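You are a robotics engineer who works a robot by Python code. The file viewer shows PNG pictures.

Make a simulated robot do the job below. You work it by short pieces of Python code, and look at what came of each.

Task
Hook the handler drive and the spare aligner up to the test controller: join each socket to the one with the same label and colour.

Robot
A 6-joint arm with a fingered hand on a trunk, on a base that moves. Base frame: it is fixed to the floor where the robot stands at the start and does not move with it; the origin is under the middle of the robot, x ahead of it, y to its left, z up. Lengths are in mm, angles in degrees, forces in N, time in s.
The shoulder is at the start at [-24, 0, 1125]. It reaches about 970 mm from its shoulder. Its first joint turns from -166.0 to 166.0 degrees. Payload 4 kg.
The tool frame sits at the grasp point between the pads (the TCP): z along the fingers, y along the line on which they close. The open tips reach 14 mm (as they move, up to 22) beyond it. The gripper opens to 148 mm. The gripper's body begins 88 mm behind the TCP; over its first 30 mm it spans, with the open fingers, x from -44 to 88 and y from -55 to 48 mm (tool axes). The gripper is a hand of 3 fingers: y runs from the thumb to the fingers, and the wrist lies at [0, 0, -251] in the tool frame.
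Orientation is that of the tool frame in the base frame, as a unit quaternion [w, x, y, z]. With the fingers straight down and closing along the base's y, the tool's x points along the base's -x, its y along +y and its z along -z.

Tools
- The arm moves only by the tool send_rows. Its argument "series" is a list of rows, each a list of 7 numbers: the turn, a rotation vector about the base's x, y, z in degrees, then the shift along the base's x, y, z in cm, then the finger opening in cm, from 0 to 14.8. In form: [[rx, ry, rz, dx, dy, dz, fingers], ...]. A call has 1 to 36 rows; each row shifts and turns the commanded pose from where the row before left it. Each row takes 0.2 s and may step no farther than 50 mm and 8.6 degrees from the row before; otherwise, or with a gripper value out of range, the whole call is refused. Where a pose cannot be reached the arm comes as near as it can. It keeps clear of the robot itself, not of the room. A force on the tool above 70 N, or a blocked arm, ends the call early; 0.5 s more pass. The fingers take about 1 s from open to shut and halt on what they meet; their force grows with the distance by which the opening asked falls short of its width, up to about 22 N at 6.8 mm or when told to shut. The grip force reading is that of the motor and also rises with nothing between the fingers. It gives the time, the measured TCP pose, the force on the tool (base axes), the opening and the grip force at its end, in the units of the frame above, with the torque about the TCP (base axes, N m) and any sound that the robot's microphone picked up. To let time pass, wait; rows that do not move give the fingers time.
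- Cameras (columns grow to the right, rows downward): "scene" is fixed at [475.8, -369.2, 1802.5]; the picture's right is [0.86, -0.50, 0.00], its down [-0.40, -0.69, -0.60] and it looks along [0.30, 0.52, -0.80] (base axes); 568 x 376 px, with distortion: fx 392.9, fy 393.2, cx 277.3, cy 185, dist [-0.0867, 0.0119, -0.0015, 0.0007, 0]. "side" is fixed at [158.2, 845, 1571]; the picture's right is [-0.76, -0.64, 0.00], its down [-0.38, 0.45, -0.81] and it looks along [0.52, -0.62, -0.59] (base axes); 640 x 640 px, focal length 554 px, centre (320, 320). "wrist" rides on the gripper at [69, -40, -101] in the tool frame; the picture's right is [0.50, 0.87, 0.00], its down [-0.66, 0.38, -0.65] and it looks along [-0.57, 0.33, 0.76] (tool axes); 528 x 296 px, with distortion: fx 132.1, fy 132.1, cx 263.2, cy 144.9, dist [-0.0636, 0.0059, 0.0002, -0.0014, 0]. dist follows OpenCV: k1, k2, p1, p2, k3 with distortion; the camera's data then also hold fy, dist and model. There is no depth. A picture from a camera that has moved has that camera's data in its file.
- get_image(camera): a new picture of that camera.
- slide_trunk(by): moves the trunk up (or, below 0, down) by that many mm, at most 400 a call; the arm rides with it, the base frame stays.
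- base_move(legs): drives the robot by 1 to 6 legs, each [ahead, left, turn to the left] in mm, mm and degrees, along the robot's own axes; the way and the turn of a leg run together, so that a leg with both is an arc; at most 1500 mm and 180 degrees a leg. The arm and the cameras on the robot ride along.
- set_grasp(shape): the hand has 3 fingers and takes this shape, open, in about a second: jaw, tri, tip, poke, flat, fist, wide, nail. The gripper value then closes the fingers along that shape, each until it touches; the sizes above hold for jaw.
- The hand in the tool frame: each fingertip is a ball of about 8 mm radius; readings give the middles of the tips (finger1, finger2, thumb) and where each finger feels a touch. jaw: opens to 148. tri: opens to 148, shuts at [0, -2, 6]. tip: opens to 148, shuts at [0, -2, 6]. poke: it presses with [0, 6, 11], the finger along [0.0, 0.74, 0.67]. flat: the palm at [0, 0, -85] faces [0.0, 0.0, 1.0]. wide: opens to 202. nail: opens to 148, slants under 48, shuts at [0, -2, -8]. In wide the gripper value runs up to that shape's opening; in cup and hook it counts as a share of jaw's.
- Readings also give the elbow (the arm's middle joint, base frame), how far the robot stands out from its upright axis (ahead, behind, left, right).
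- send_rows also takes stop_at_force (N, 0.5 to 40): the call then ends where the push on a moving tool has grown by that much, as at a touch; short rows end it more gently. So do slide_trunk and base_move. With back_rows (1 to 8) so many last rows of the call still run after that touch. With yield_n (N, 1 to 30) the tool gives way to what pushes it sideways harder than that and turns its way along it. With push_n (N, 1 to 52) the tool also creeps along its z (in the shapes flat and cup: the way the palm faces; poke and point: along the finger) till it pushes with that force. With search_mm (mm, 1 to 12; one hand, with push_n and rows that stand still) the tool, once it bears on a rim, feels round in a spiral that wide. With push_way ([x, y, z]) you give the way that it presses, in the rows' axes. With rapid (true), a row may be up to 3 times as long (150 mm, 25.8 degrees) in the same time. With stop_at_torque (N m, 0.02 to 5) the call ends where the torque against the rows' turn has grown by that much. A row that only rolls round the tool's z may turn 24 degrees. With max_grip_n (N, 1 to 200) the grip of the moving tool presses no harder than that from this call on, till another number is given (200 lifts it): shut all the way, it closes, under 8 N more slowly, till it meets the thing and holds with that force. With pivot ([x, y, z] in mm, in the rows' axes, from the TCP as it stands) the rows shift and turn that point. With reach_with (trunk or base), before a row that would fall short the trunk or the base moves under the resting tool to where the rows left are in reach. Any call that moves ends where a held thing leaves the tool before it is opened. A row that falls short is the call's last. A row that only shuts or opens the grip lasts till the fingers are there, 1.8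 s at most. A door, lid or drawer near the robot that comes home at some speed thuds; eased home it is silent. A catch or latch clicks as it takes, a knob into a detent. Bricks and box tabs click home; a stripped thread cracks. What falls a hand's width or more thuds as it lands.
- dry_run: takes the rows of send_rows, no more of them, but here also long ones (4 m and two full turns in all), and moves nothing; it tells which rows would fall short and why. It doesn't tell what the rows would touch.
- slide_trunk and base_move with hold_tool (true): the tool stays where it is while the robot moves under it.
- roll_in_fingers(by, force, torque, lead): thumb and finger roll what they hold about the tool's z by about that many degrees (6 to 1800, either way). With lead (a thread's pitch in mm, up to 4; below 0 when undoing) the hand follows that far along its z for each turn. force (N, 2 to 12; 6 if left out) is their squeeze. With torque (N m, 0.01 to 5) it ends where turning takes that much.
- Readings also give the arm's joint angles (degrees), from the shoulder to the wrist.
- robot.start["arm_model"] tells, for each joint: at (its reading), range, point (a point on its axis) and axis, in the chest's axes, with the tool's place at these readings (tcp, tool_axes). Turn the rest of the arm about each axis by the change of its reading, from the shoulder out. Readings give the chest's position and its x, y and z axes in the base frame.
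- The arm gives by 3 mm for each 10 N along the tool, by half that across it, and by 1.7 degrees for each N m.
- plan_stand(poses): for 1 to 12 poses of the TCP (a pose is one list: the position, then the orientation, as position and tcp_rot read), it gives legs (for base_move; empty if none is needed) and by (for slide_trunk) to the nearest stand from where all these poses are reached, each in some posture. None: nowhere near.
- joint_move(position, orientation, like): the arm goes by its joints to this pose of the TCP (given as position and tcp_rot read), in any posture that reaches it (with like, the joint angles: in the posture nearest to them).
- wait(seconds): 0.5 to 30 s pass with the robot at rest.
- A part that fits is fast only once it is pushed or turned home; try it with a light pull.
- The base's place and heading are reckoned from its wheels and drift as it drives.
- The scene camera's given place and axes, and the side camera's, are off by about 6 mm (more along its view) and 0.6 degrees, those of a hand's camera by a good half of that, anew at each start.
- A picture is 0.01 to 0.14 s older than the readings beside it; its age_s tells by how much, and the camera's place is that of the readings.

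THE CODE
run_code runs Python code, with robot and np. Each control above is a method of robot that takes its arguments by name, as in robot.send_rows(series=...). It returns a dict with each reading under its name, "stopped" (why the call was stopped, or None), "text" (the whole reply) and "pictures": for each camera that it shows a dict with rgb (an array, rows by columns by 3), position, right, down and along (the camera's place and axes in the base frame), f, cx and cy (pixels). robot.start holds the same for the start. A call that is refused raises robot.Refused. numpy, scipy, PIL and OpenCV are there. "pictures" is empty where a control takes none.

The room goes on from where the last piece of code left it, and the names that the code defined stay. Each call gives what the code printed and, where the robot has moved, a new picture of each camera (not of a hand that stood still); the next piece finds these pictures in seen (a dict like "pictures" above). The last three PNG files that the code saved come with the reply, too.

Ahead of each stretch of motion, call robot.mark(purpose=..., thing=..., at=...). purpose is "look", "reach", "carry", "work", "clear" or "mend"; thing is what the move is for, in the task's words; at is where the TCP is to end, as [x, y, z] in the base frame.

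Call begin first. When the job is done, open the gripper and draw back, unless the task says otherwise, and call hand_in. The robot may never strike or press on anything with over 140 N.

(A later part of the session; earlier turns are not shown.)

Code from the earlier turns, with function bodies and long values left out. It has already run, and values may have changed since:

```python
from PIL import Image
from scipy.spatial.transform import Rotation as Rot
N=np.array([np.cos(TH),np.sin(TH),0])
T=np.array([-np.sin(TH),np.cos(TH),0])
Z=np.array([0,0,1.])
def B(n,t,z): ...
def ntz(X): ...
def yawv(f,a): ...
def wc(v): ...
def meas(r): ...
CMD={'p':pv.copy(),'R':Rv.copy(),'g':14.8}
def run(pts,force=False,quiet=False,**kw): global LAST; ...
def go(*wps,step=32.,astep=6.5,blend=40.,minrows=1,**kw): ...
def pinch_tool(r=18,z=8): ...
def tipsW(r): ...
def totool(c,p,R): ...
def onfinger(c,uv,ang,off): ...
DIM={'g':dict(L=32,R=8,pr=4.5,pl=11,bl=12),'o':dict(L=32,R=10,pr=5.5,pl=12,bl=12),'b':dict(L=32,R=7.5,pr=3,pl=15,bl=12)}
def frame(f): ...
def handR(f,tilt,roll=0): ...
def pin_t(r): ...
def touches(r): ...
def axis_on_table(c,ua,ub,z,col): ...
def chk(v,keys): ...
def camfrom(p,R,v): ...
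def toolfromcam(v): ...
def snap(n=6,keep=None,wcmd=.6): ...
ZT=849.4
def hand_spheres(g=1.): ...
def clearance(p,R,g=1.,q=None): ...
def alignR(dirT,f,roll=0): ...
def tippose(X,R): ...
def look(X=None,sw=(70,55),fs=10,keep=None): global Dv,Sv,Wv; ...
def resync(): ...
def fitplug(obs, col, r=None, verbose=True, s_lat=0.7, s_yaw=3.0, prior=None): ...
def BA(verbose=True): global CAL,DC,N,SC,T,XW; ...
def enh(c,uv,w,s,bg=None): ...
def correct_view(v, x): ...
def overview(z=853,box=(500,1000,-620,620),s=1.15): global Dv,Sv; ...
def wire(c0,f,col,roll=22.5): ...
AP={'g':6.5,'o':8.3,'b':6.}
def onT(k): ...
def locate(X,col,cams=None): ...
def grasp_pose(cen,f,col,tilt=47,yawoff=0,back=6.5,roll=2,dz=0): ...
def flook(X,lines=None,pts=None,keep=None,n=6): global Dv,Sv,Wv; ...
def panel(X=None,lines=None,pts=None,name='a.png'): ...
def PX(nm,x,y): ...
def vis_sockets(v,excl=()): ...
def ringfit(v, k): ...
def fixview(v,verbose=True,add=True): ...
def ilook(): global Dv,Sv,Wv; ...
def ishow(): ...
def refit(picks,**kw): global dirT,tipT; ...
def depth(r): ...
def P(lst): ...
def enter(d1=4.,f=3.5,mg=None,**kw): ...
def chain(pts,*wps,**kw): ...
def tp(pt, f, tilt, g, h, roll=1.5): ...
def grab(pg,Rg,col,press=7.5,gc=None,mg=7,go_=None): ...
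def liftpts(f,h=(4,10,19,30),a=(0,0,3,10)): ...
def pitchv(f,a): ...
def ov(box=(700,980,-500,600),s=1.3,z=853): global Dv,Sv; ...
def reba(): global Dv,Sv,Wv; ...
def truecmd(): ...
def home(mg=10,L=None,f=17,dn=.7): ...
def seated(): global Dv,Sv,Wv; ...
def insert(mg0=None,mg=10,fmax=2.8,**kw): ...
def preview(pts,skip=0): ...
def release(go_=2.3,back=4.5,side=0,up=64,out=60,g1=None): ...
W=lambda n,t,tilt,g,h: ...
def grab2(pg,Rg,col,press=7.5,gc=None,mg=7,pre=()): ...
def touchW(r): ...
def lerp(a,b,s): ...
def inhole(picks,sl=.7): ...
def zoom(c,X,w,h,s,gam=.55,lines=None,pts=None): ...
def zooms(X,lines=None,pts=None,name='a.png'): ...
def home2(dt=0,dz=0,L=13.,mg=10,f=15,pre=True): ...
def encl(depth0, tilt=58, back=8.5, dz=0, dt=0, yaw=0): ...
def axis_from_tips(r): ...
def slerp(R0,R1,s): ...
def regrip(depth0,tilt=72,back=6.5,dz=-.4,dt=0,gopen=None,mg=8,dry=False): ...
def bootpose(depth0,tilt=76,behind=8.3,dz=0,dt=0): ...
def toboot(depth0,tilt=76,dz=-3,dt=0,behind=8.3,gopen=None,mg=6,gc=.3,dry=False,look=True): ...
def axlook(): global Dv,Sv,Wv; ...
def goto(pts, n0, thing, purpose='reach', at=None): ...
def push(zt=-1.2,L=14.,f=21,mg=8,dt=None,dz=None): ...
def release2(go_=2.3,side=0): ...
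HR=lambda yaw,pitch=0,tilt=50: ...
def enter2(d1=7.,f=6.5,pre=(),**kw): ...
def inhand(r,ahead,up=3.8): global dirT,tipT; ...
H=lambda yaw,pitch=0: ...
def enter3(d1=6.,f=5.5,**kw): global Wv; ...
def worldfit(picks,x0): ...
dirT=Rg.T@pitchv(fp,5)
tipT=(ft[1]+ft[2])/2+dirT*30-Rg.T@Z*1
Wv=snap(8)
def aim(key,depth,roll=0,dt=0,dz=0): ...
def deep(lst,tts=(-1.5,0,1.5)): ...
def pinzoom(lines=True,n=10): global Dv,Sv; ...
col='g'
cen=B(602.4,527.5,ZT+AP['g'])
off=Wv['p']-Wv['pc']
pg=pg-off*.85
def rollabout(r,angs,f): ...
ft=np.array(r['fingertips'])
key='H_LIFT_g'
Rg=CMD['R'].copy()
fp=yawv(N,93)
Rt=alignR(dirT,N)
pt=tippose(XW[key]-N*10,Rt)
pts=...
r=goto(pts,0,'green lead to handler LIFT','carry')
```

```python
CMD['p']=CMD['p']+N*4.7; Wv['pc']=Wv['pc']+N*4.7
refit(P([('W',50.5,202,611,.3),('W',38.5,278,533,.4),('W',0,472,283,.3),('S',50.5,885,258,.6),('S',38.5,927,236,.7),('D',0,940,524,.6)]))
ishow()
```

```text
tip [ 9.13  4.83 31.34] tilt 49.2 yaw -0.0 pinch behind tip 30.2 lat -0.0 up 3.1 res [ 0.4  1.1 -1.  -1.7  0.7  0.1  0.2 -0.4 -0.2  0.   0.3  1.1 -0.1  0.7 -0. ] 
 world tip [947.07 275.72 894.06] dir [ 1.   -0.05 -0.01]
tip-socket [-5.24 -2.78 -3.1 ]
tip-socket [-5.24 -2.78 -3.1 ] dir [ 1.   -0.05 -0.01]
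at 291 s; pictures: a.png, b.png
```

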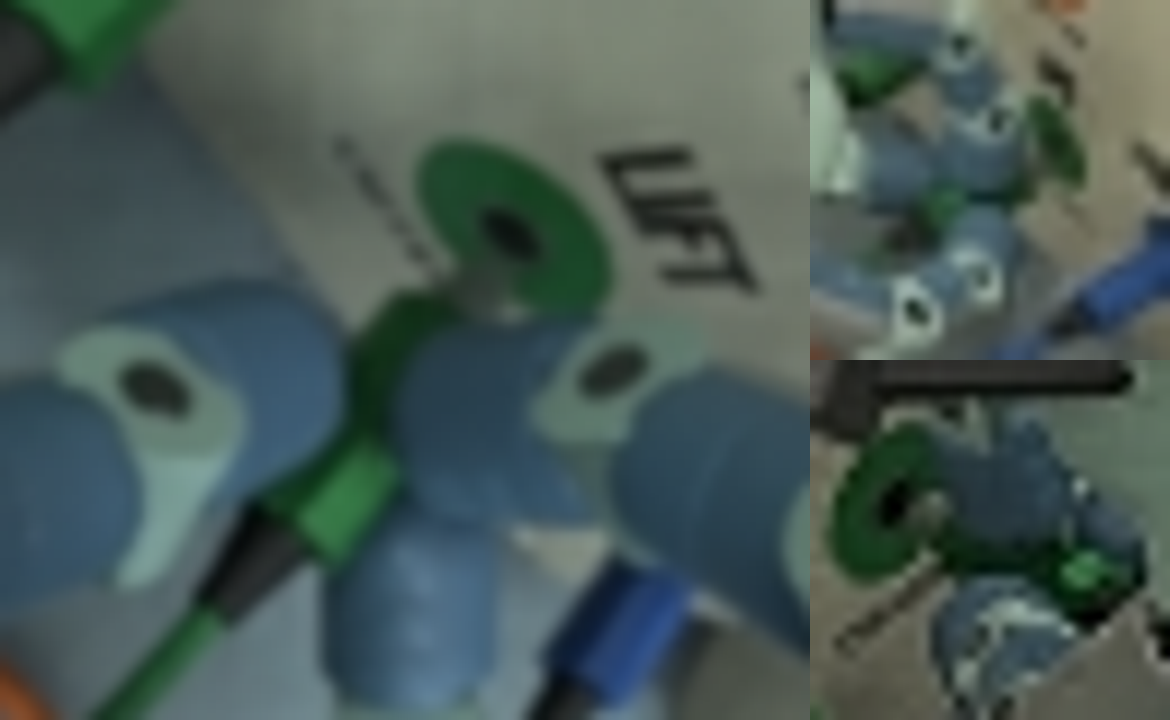

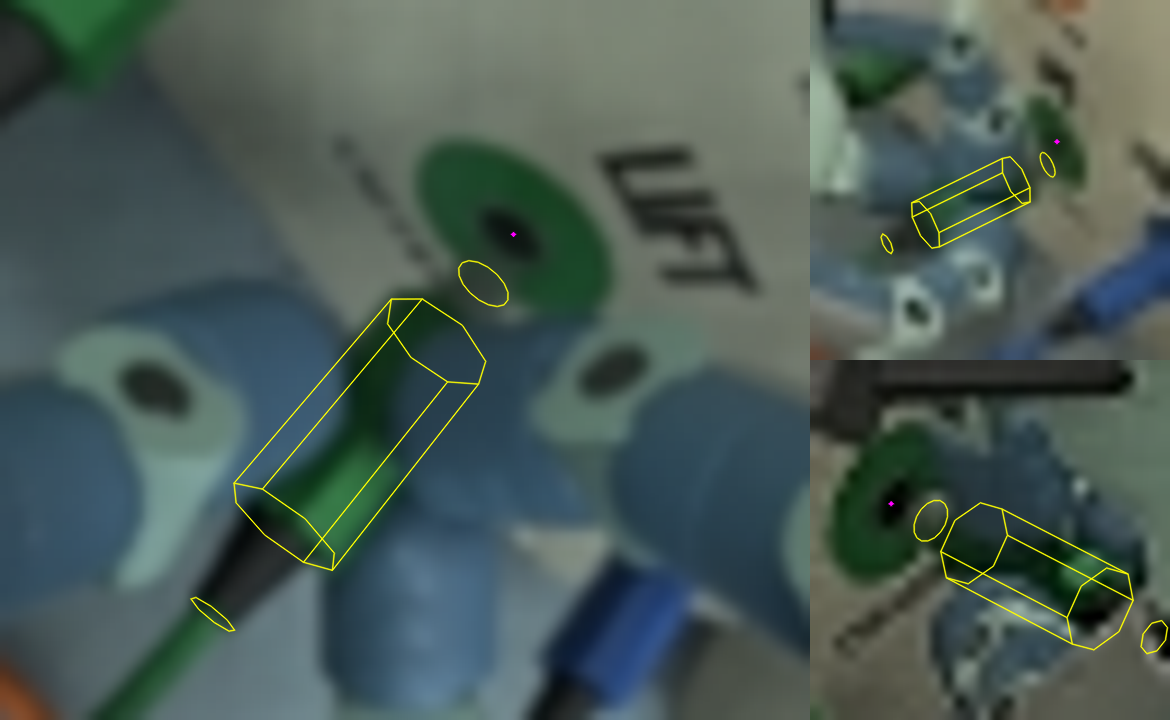

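```python
def near(ds=(-5,-3.5,-3),**kw):
    truecmd(); g=CMD['g']
    robot.mark(purpose='work',thing='plug into '+key,at=list(map(float,aim(key,DIM[col]['pl'])[0])))
    r=run([aim(key,d,**kw)+(g,) for d in ds]); ilook(); Image.open('b.png').save('c.png'); pinzoom(); return r
r=near((-5,-3),dz=-.3,dt=-.2)
```

```text
t 292.2 ntz [919.29 280.93 911.5 ] err [0.46 2.99 1.99] [-0.18 -0.01 -0.13] F [-1.14  0.55 -0.1 ] M [0.04, -0.03, 0.02] gap 14.3 2.7 q [-39.4, 41.6, 0.0, 101.4, 63.3, -30.8, 18.7] 
  tips [[10.1, 4.6, 3.6], [-11.9, 8.2, 6.4], [0.0, -16.0, 6.5]] ['touch: [-, [-8.6, 2.0, 5.4], [-3.6, -10.5, 6.7]]', "joints allow a turn about the tool's z of: [150.0, -190.0]"] stopped: None
H_TURN_o [-0.22  0.36] 13.4 34; H_LIFT_o [-0.12  0.45] 13.4 40; H_LIFT_g [-0.91  0.84] 14.0 23; 
 true-cmd [0.17 1.49 0.05] rot [ 0.03 -0.05  0.02] rms 0.91
tip-socket [-2.8   1.26 -0.19] dir [ 1. -0.  0.]
at 292 s; pictures: scene, wrist, side, b.png, c.png, a.png
```

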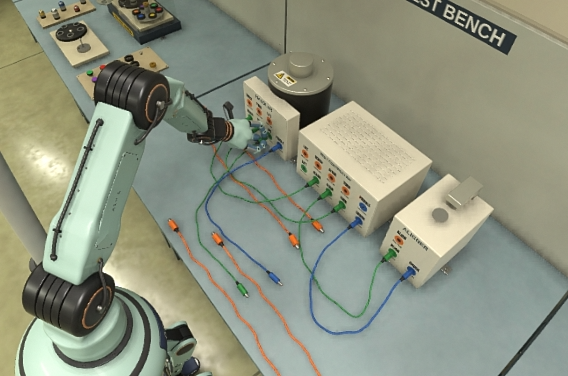

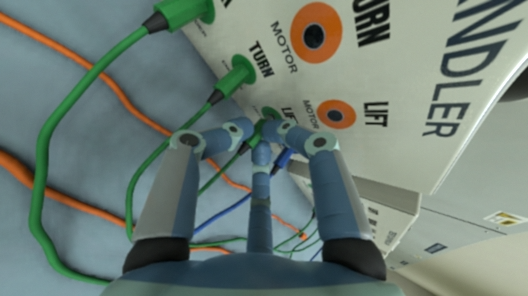

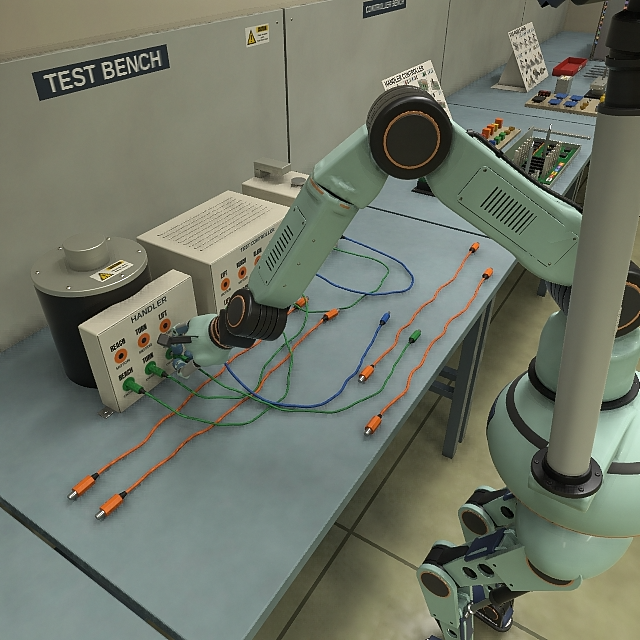

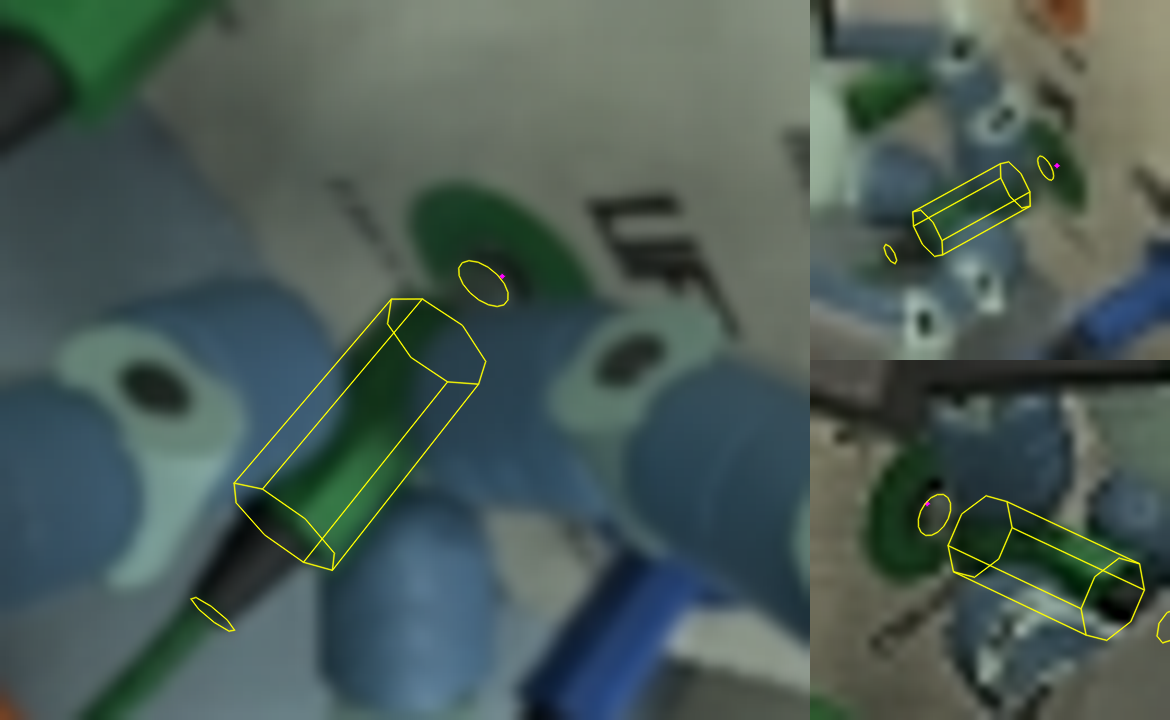

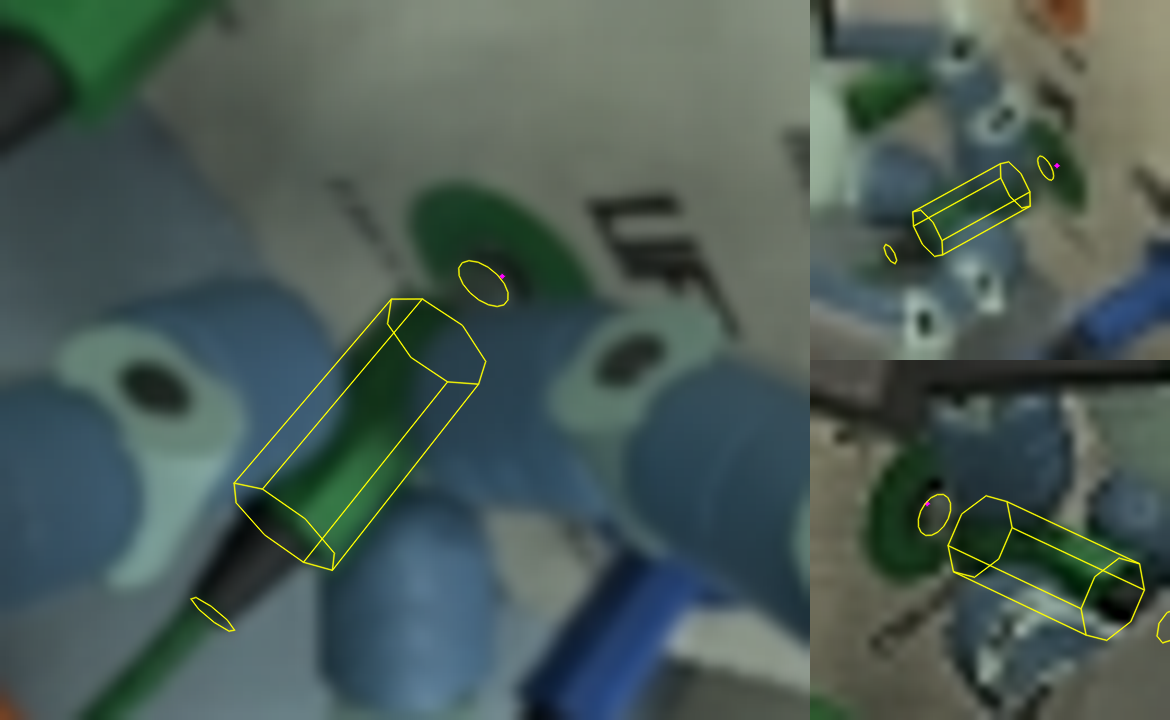

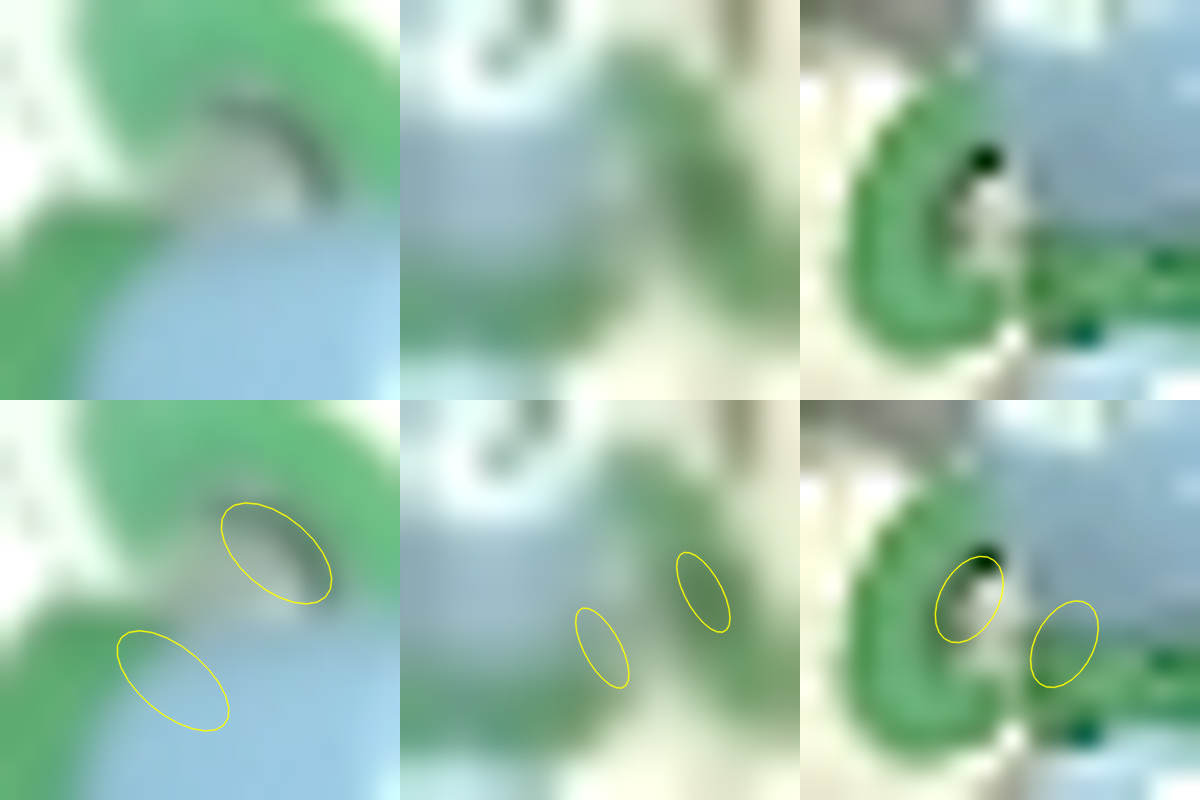

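```python
def feed(ds,f=4,**kw):
    truecmd(); g=CMD['g']
    r=run([aim(key,d,**kw)+(g,) for d in ds],stop_at_force=f)
    if r['stopped']:
        p,R=meas(r); CMD['p']=CMD['p']+N*((p-CMD['p'])@N)
    axlook(); print('hand says',ntz(Wv['p']+Wv['R']@tipT-XW[key])); return r
r=feed((-2,-.6,.8,2.2,3.6,4.8,4.8),dt=.1,dz=0)
```

```text
t 294.1 ntz [924.32 280.06 911.7 ] err [-2.31  1.82  1.89] [-0.16  0.13  0.01] F [-2.96 -1.02  0.2 ] M [-0.03, 0.01, 0.0] gap 16.2 6.9 q [-38.9, 41.9, 0.0, 100.3, 64.1, -30.1, 17.4] 
  tips [[5.7, 2.5, 0.6], [-11.7, 7.7, 4.7], [0.8, -15.2, 4.8]] ['touch: [[1.6, 3.9, 10.7], [-9.7, 2.5, 4.8], [-3.5, -10.0, 4.9]]', "joints allow a turn about the tool's z of: [150.0, -190.0]"] stopped: None

 true-cmd [-1.88  0.43  0.11] rot [-0.02 -0.02  0.02] rms 0.29
hand says [2.92 0.46 0.1 ]
at 294 s; pictures: scene, wrist, side, a.png
```

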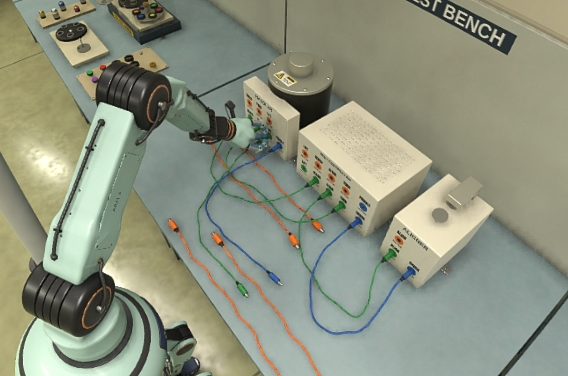

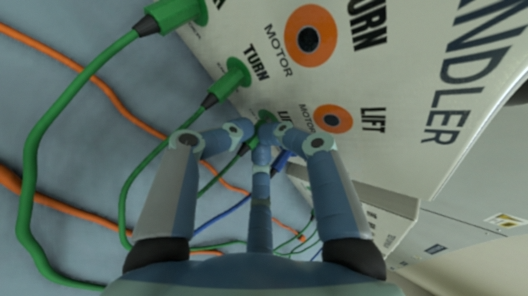

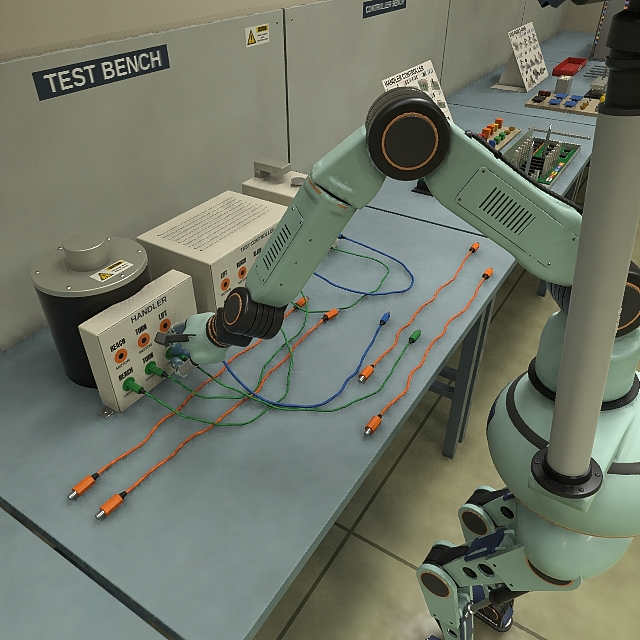

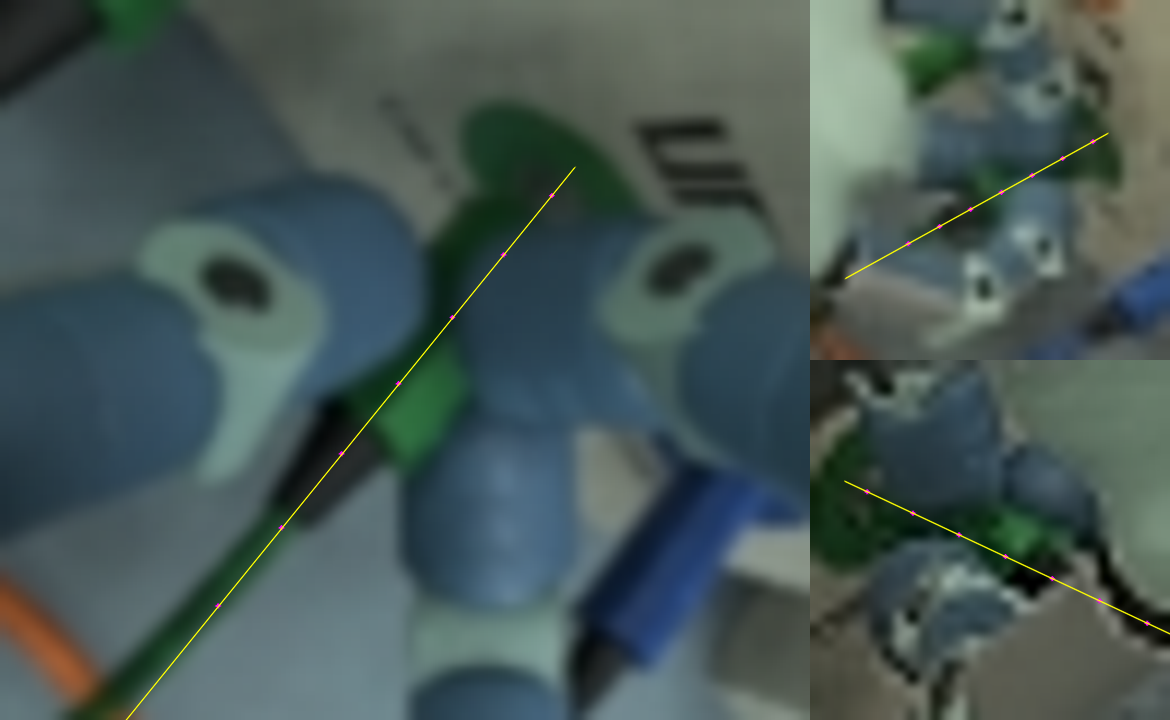

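```python
deep([('W',50.5,288,513,.3),('W',38.5,362,425,.4),('S',50.5,940,222,.7),('D',38.5,1030,565,1.)])
```

```text
rear t -1.5 depth 2.8 rear z -2.9 [ 0.6 -0.1 -0.4  0.4  1.2  1.3  0.7  0.9]
rear t 0 depth 2.3 rear z -0.6 [ 0.4 -0.1 -0.4  0.2  0.6  0.3  0.4  0.6]
rear t 1.5 depth 1.6 rear z 1.8 [ 0.2 -0.1 -0.4  0.1 -0.1 -0.7  0.   0.3]
at 294 s; pictures: none, as the robot has not moved
```

```python
p0=CMD['p'].copy(); g=CMD['g']
r=run([(p0+N*d-T*.3,CMD['R'],g) for d in (1.3,2.6,3.6,3.6)],stop_at_force=4.5); axlook(); print('hand says',ntz(Wv['p']+Wv['R']@tipT-XW[key]))
```

```text
t 295.1 ntz [926.57 280.26 911.5 ] err [-3.67  2.33  1.69] [-0.16  0.13  0.01] F [-5.86  0.68  0.8 ] M [-0.05, 0.03, -0.03] gap 16.3 6.6 q [-38.8, 42.1, 0.0, 99.8, 64.4, -29.9, 17.0] 
  tips [[5.7, 2.5, 0.6], [-11.7, 7.7, 4.7], [0.8, -15.2, 4.8]] ['touch: [[1.2, 2.6, 9.2], [-8.8, 1.5, 5.5], [-3.0, -9.7, 5.4]]', "joints allow a turn about the tool's z of: [150.0, -190.0]"] stopped: None

 true-cmd [-3.35  0.91  0.23] rot [-0.02 -0.03  0.02] rms 0.43
hand says [5.04 0.69 0.21]
at 295 s; pictures: scene, wrist, side, a.png
```

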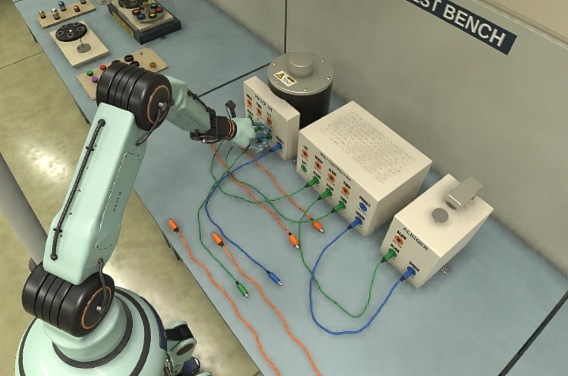

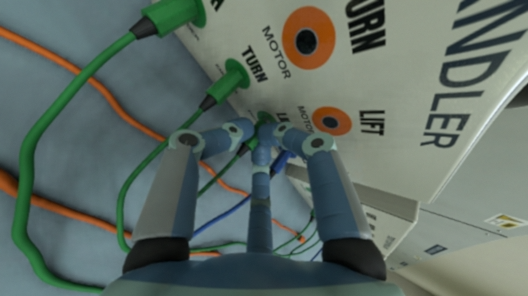

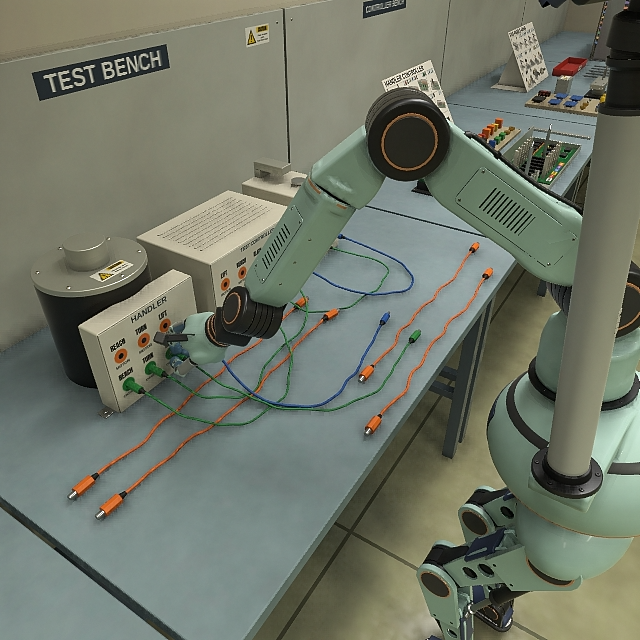

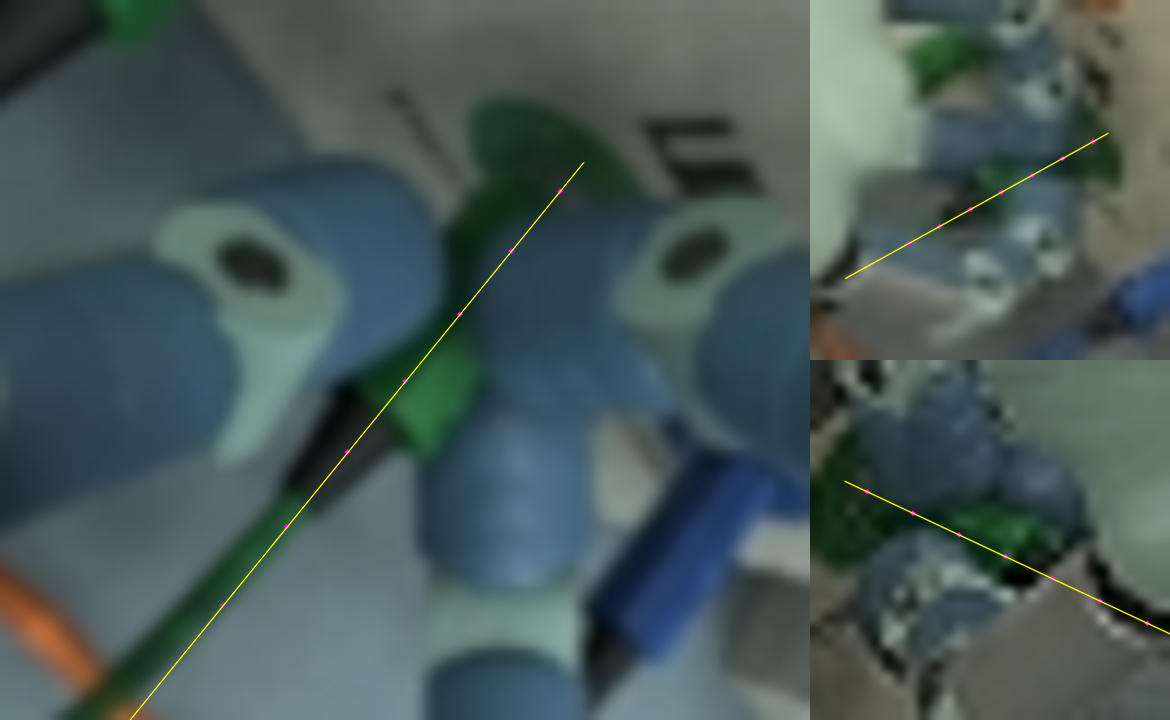

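```python
r=toboot(4.2,dz=-1.8,dt=-.5,mg=5.5)
```

```text
shift [-20.54  -0.85 -12.52]
True 13.180573481355388 [-42.  53. 108.  38. -68.  48.] ((25.1, 'H', 5), (22.2, 11))
t 297.8 ntz [904.75 279.32 900.7 ] err [-1.58  1.32  3.18] [ 0.02  0.13 -0.1 ] F [-1.96 -0.35  1.5 ] M [0.01, -0.04, 0.02] gap 11.4 6.0 q [-42.2, 53.1, 0.0, 108.0, 38.1, -68.1, 47.3] 
  tips [[7.6, 5.0, 4.2], [-9.1, 5.0, 4.3], [-0.2, -12.0, 5.1]] ['mean force: [-1.15, -0.02, 0.9]', 'touch: [[5.7, 2.7, 9.3], [-5.3, 1.1, 4.7], [-1.0, -6.1, 4.8]]', "joints allow a turn about the tool's z of: [120.0, -220.0]"] stopped: None
[[915.3, 279.8, 904.5], [908.3, 275.7, 895.6], [908.5, 284.1, 895.7]]

 true-cmd [-1.51 -0.43  0.39] rot [-0.02 -0.02  0.04] rms 0.4
tips [[-41.2, -1.5, 8.5], [-44.6, -9.8, -5.5], [-44.0, 9.4, -6.5]] circumcentre t,z [-0.  -1.8] radius 10.5
at 298 s; pictures: scene, wrist, side, a.png
```

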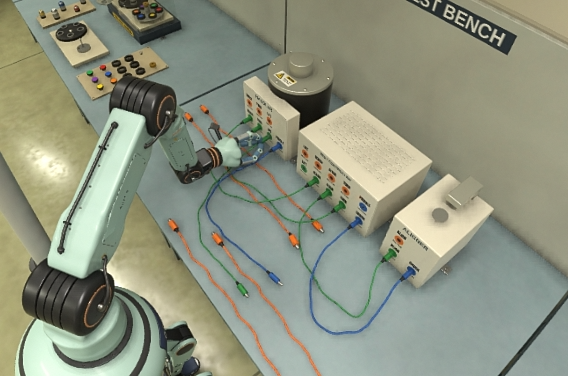

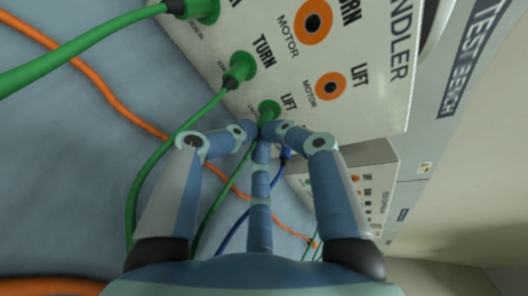

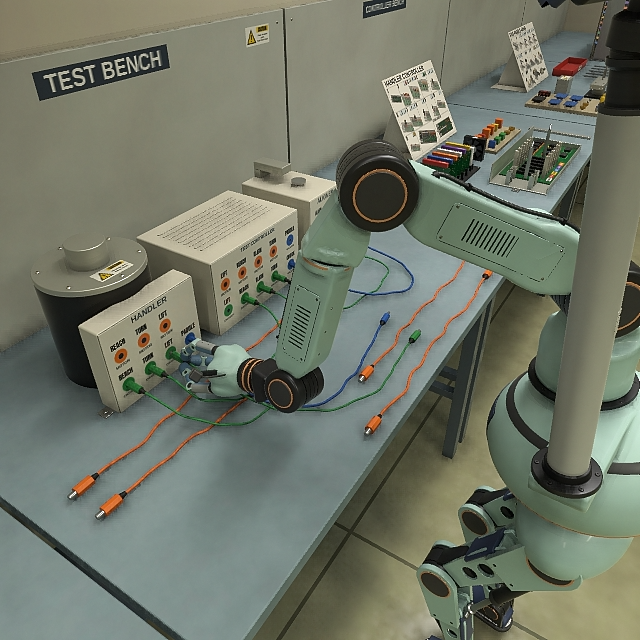

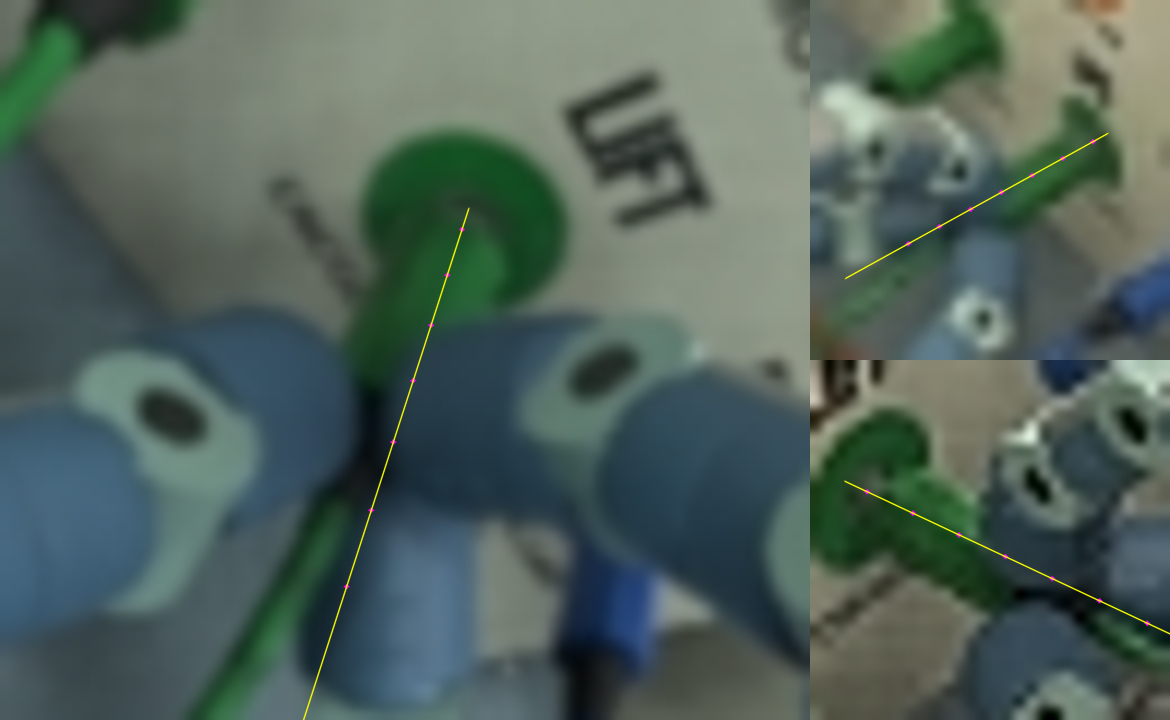

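```python
r=push(zt=-1.1,L=14.5,f=22)
```

```text
correct 0.2 4.9
t 299.9 ntz [912.57 279.7  904.6 ] err [-8.27  1.48  2.18] [-0.17  0.2  -0.1 ] F [-17.97  -0.85   2.9 ] M [-0.03, 0.03, -0.06] gap 10.0 8.2 q [-41.7, 52.7, 0.0, 106.8, 38.1, -66.7, 46.3] 
  tips [[5.2, 3.8, 3.5], [-9.1, 5.0, 4.3], [-0.3, -10.5, 5.0]] ['touch: [[4.3, 2.1, 10.1], [-5.5, 2.6, 8.5], [-0.9, -6.2, 6.4]]', "joints allow a turn about the tool's z of: [120.0, -210.0]", 'heard: snap'] stopped: None
depth [-6.82  1.53  9.75] tips [[-34.8, 0.5, 12.8], [-36.9, -7.7, 1.2], [-36.2, 10.1, 0.8]]

 true-cmd [-7.78 -0.29  0.83] rot [-0.03 -0.01  0.03] rms 1.13
tips [[-34.3, -1.2, 11.4], [-36.4, -9.5, -0.2], [-35.7, 8.4, -0.5]] circumcentre t,z [-0.5  2.2] radius 9.3
SNAP 10
at 300 s; pictures: scene, wrist, side, a.png
```

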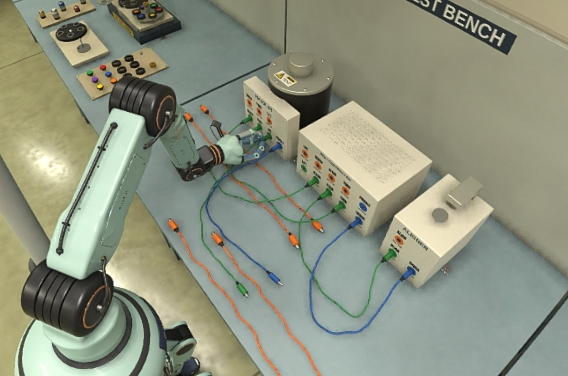

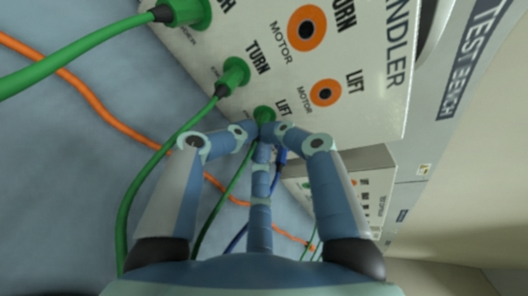

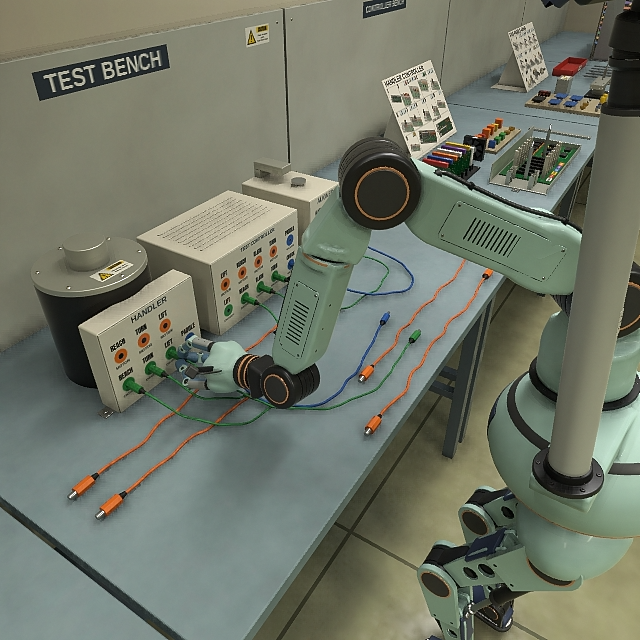

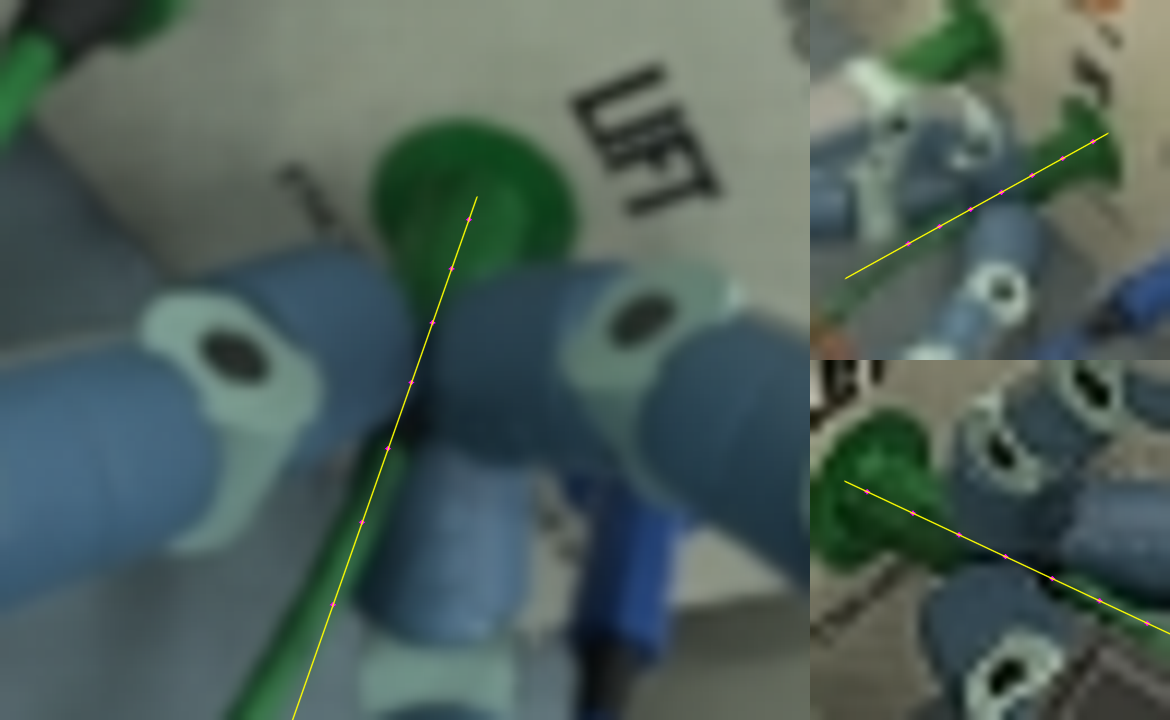

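```python
ov(box=(520,900,-330,330),s=1.8)
cen=locate(B(599,-72,856),'g')
```

```text
[599.93 -70.94 856.7 ] [600.76 -74.81 856.7 ]
at 300 s; pictures: c.png
```

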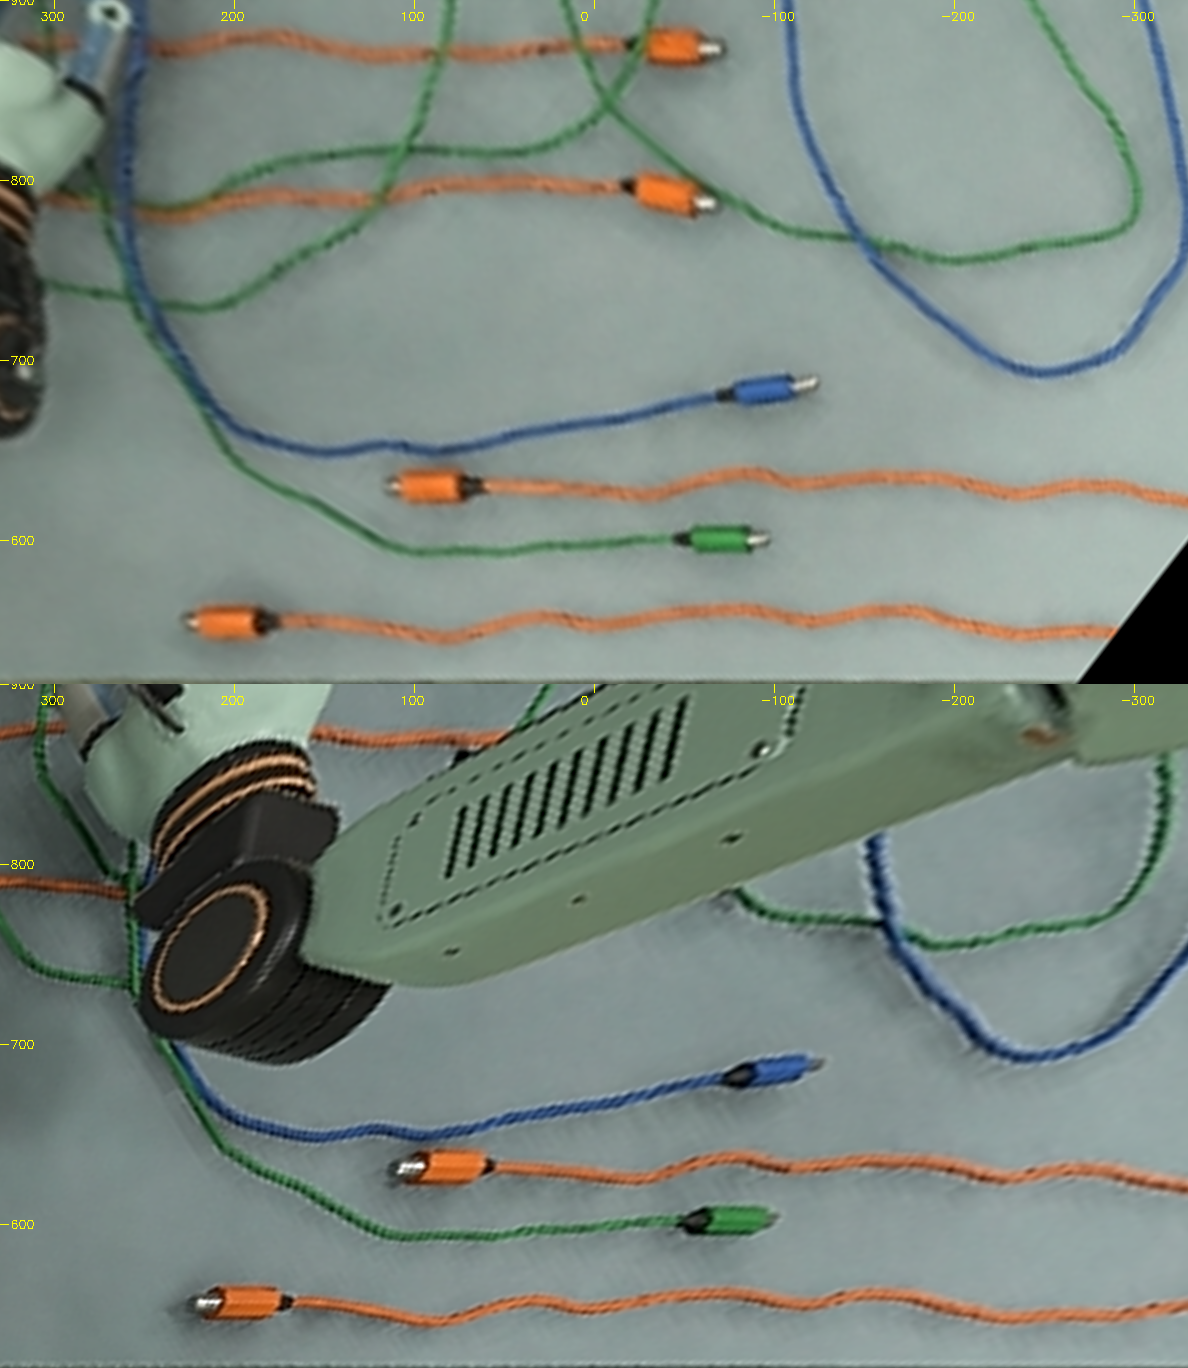

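```python
def cordclear(p,R,g,poly,rad=3.2):
    C,rd=hand_spheres(g); X=ntz(p+C@R.T); poly=np.array(poly,float)
    Pp=np.vstack([a+(b-a)*s for a,b in zip(poly[:-1],poly[1:]) for s in np.linspace(0,1,20)]); Pp=np.c_[Pp,np.full(len(Pp),ZT+rad)]
    D=np.linalg.norm(X[:,None]-Pp[None],axis=2)-rd[:,None]-rad; i=np.unravel_index(D.argmin(),D.shape); return round(float(D.min()),1),int(i[0])
o3c=[(629,50),(625,-25),(631,-55),(637,-85),(632,-115)]; o4c=[(547,80),(557,25),(553,-5),(561,-80)]
fp=yawv(N,-90); cen=B(600.3,-72,ZT+AP['g'])
for tl in (42,45,48,51):
    for ro in (1,5):
        pg,Rg=grasp_pose(cen,fp,'g',tilt=tl,back=6,roll=ro)
        Rt=handR(N,tl); pt=XW['C_LIFT_g']+N*(4-31)+Z*3.2-Rt@pin_t(14.7)
        print(tl,ro,[cordclear(pg,Rg,g_,c) for g_ in (2.3,1.3) for c in (o3c,o4c)],clearance(pt,Rt,1.0)[0])
```

```text
42 1 [(-0.3, 14), (4.0, 10), (1.9, 14), (8.1, 10)] (-1.1, 'C', 6)
42 5 [(1.7, 14), (2.4, 10), (3.7, 14), (6.7, 10)] (-1.1, 'C', 6)
45 1 [(-1.2, 14), (3.4, 10), (1.1, 14), (7.7, 10)] (0.8, 'C', 6)
45 5 [(0.9, 14), (2.0, 10), (2.9, 14), (6.4, 10)] (0.8, 'C', 6)
48 1 [(-2.0, 14), (2.9, 10), (0.4, 14), (7.3, 10)] (2.6, 'C', 5)
48 5 [(0.1, 14), (1.6, 10), (2.2, 14), (6.1, 10)] (2.6, 'C', 5)
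51 1 [(-2.8, 14), (2.4, 10), (-0.4, 14), (6.9, 10)] (3.3, 'C', 5)
51 5 [(-0.8, 14), (1.2, 10), (1.4, 14), (4.8, 11)] (3.3, 'C', 5)
at 300 s; pictures: none, as the robot has not moved
```

```python
col='g'; fp=yawv(N,-89)
pg,Rg=grasp_pose(cen,fp,col,tilt=48,back=6,roll=6)
pts=release2(2.3); n0=len(pts)
pts=chain(pts,(B(840,220,995),HR(-18,0,62),2.3),(B(670,10,965),HR(-72,0,50),2.3),(pg+Z*46-fp*12,Rg,2.3),(pg+Z*16,Rg,2.3),step=42,astep=7.5)
preview(pts)
run(pts[:n0+1],quiet=True); r=goto(pts[n0+1:],0,'green lead, right plug',at=pg)
flook(cen,lines=wire(cen,fp,col)); print(ntz(Wv['p']),ntz(CMD['p']))
```

```text
rows 22 ok True dq 10 qmin [-47.  23. 107.  37. -67.  32.] qmax [-28.  53. 141. 113. -52.  68.] box (20.2, 'H', 5) end ((266.1, 'C', 1), (14.5, 9)) table (14.5, 9)
t 305.3 ntz [598.28 -63.98 887.8 ] err [-0.93  2.5   1.3 ] [0.22 0.22 0.02] F [ 0.65 -0.39 -0.1 ] M [0.04, 0.01, -0.01] gap 21.5 0.1 q [-28.4, 30.8, 0.0, 141.0, 105.2, -51.9, 67.1] 
  tips [[16.3, 9.9, 6.4], [-17.2, 9.7, 6.0], [-0.3, -19.1, 5.8]] ["joints allow a turn about the tool's z of: [100.0, -240.0]"] stopped: None
[599.24 -65.37 887.05] [599.21 -66.48 886.5 ]
at 305 s; pictures: scene, wrist, side, a.png
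```

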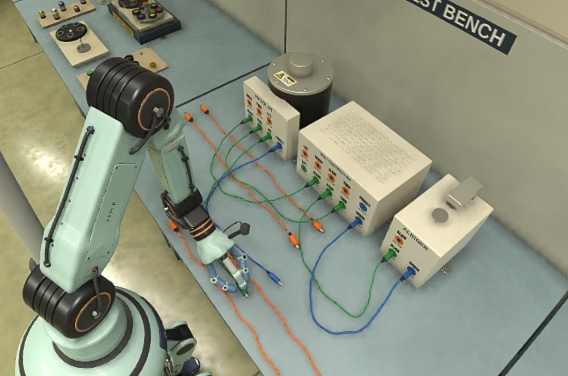

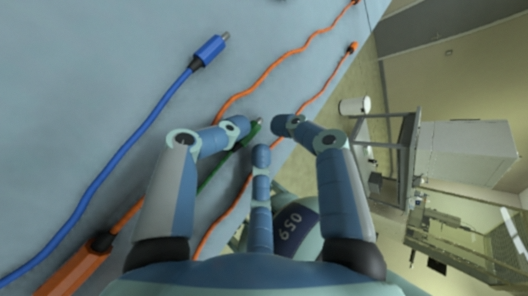

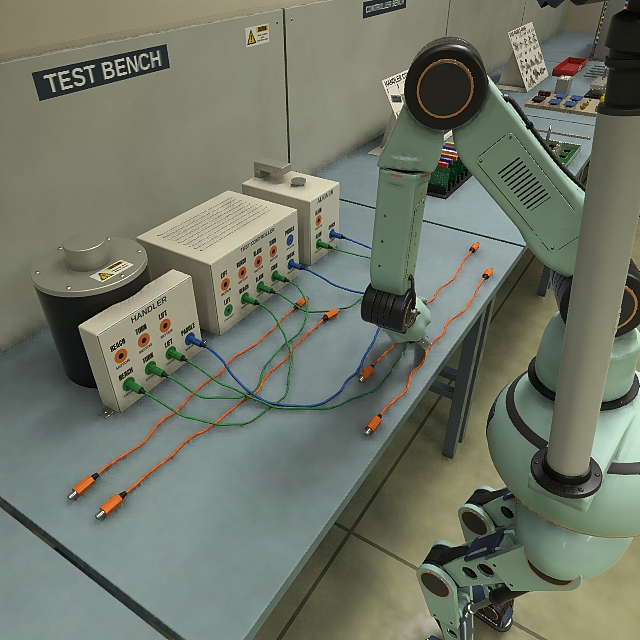

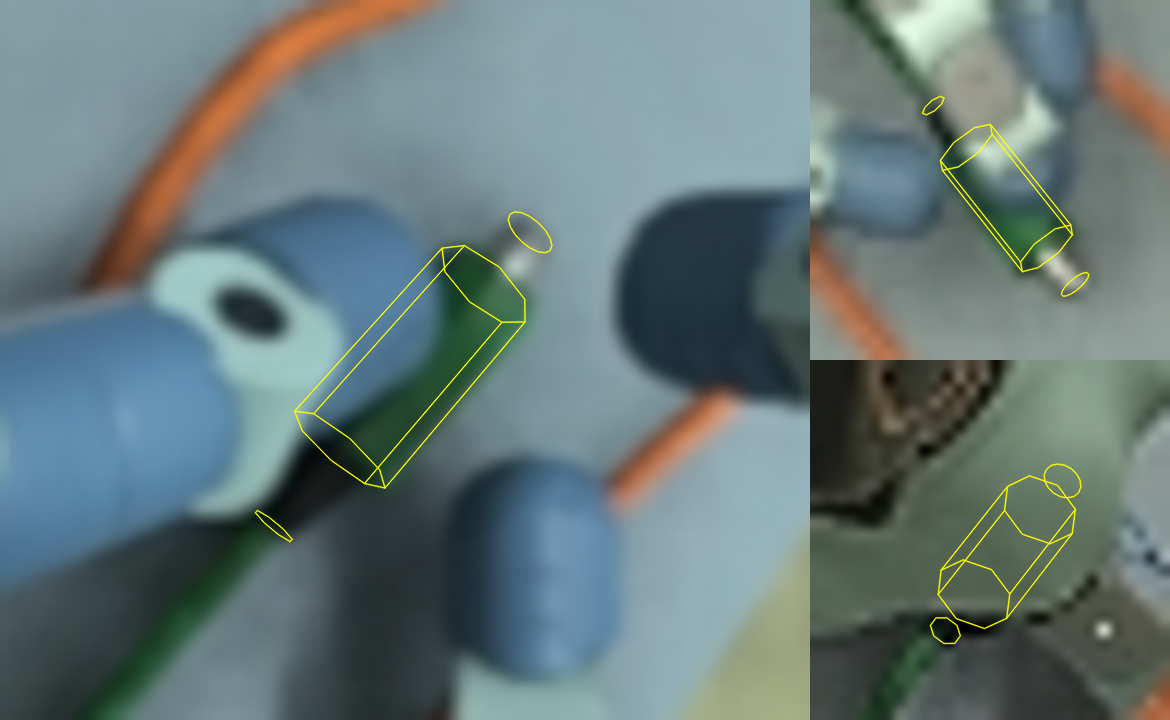

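```python
cen=B(599.8,-71.5,ZT+AP['g']); pg,Rg=grasp_pose(cen-T*.8,fp,col,tilt=48,back=6,roll=6.5)
robot.mark(purpose='reach',thing='green lead, right plug',at=list(map(float,pg)))
r=grab(pg,Rg,col,press=8); print(touchW(r))
flook(cen,lines=wire(cen,fp,col))
```

```text
t 307.3 ntz [598.82 -62.94 867.8 ] err [0.19 3.84 5.31] [ 0.13 -0.12  0.04] F [ 1.06 -0.34  6.3 ] M [0.0, 0.01, 0.0] gap 13.8 7.3 q [-28.4, 34.8, 0.0, 140.4, 101.8, -51.3, 72.5] 
  tips [[6.8, 5.3, 3.1], [-10.3, 8.6, 5.0], [-0.4, -13.2, 5.3]] ['touch: [[3.5, 5.8, 12.4], [-9.8, 4.5, 6.2], [-2.0, -8.3, 4.7]]', "joints allow a turn about the tool's z of: [100.0, -240.0]"] stopped: None
tips [597.29 -71.   871.89 587.1  -63.76 859.61 610.97 -62.   860.45] pinch dist 23.9
[[596.3, -76.2, 863.5], [591.1, -63.5, 858.1], [605.8, -62.4, 861.0]]
at 307 s; pictures: scene, wrist, side, a.png
```

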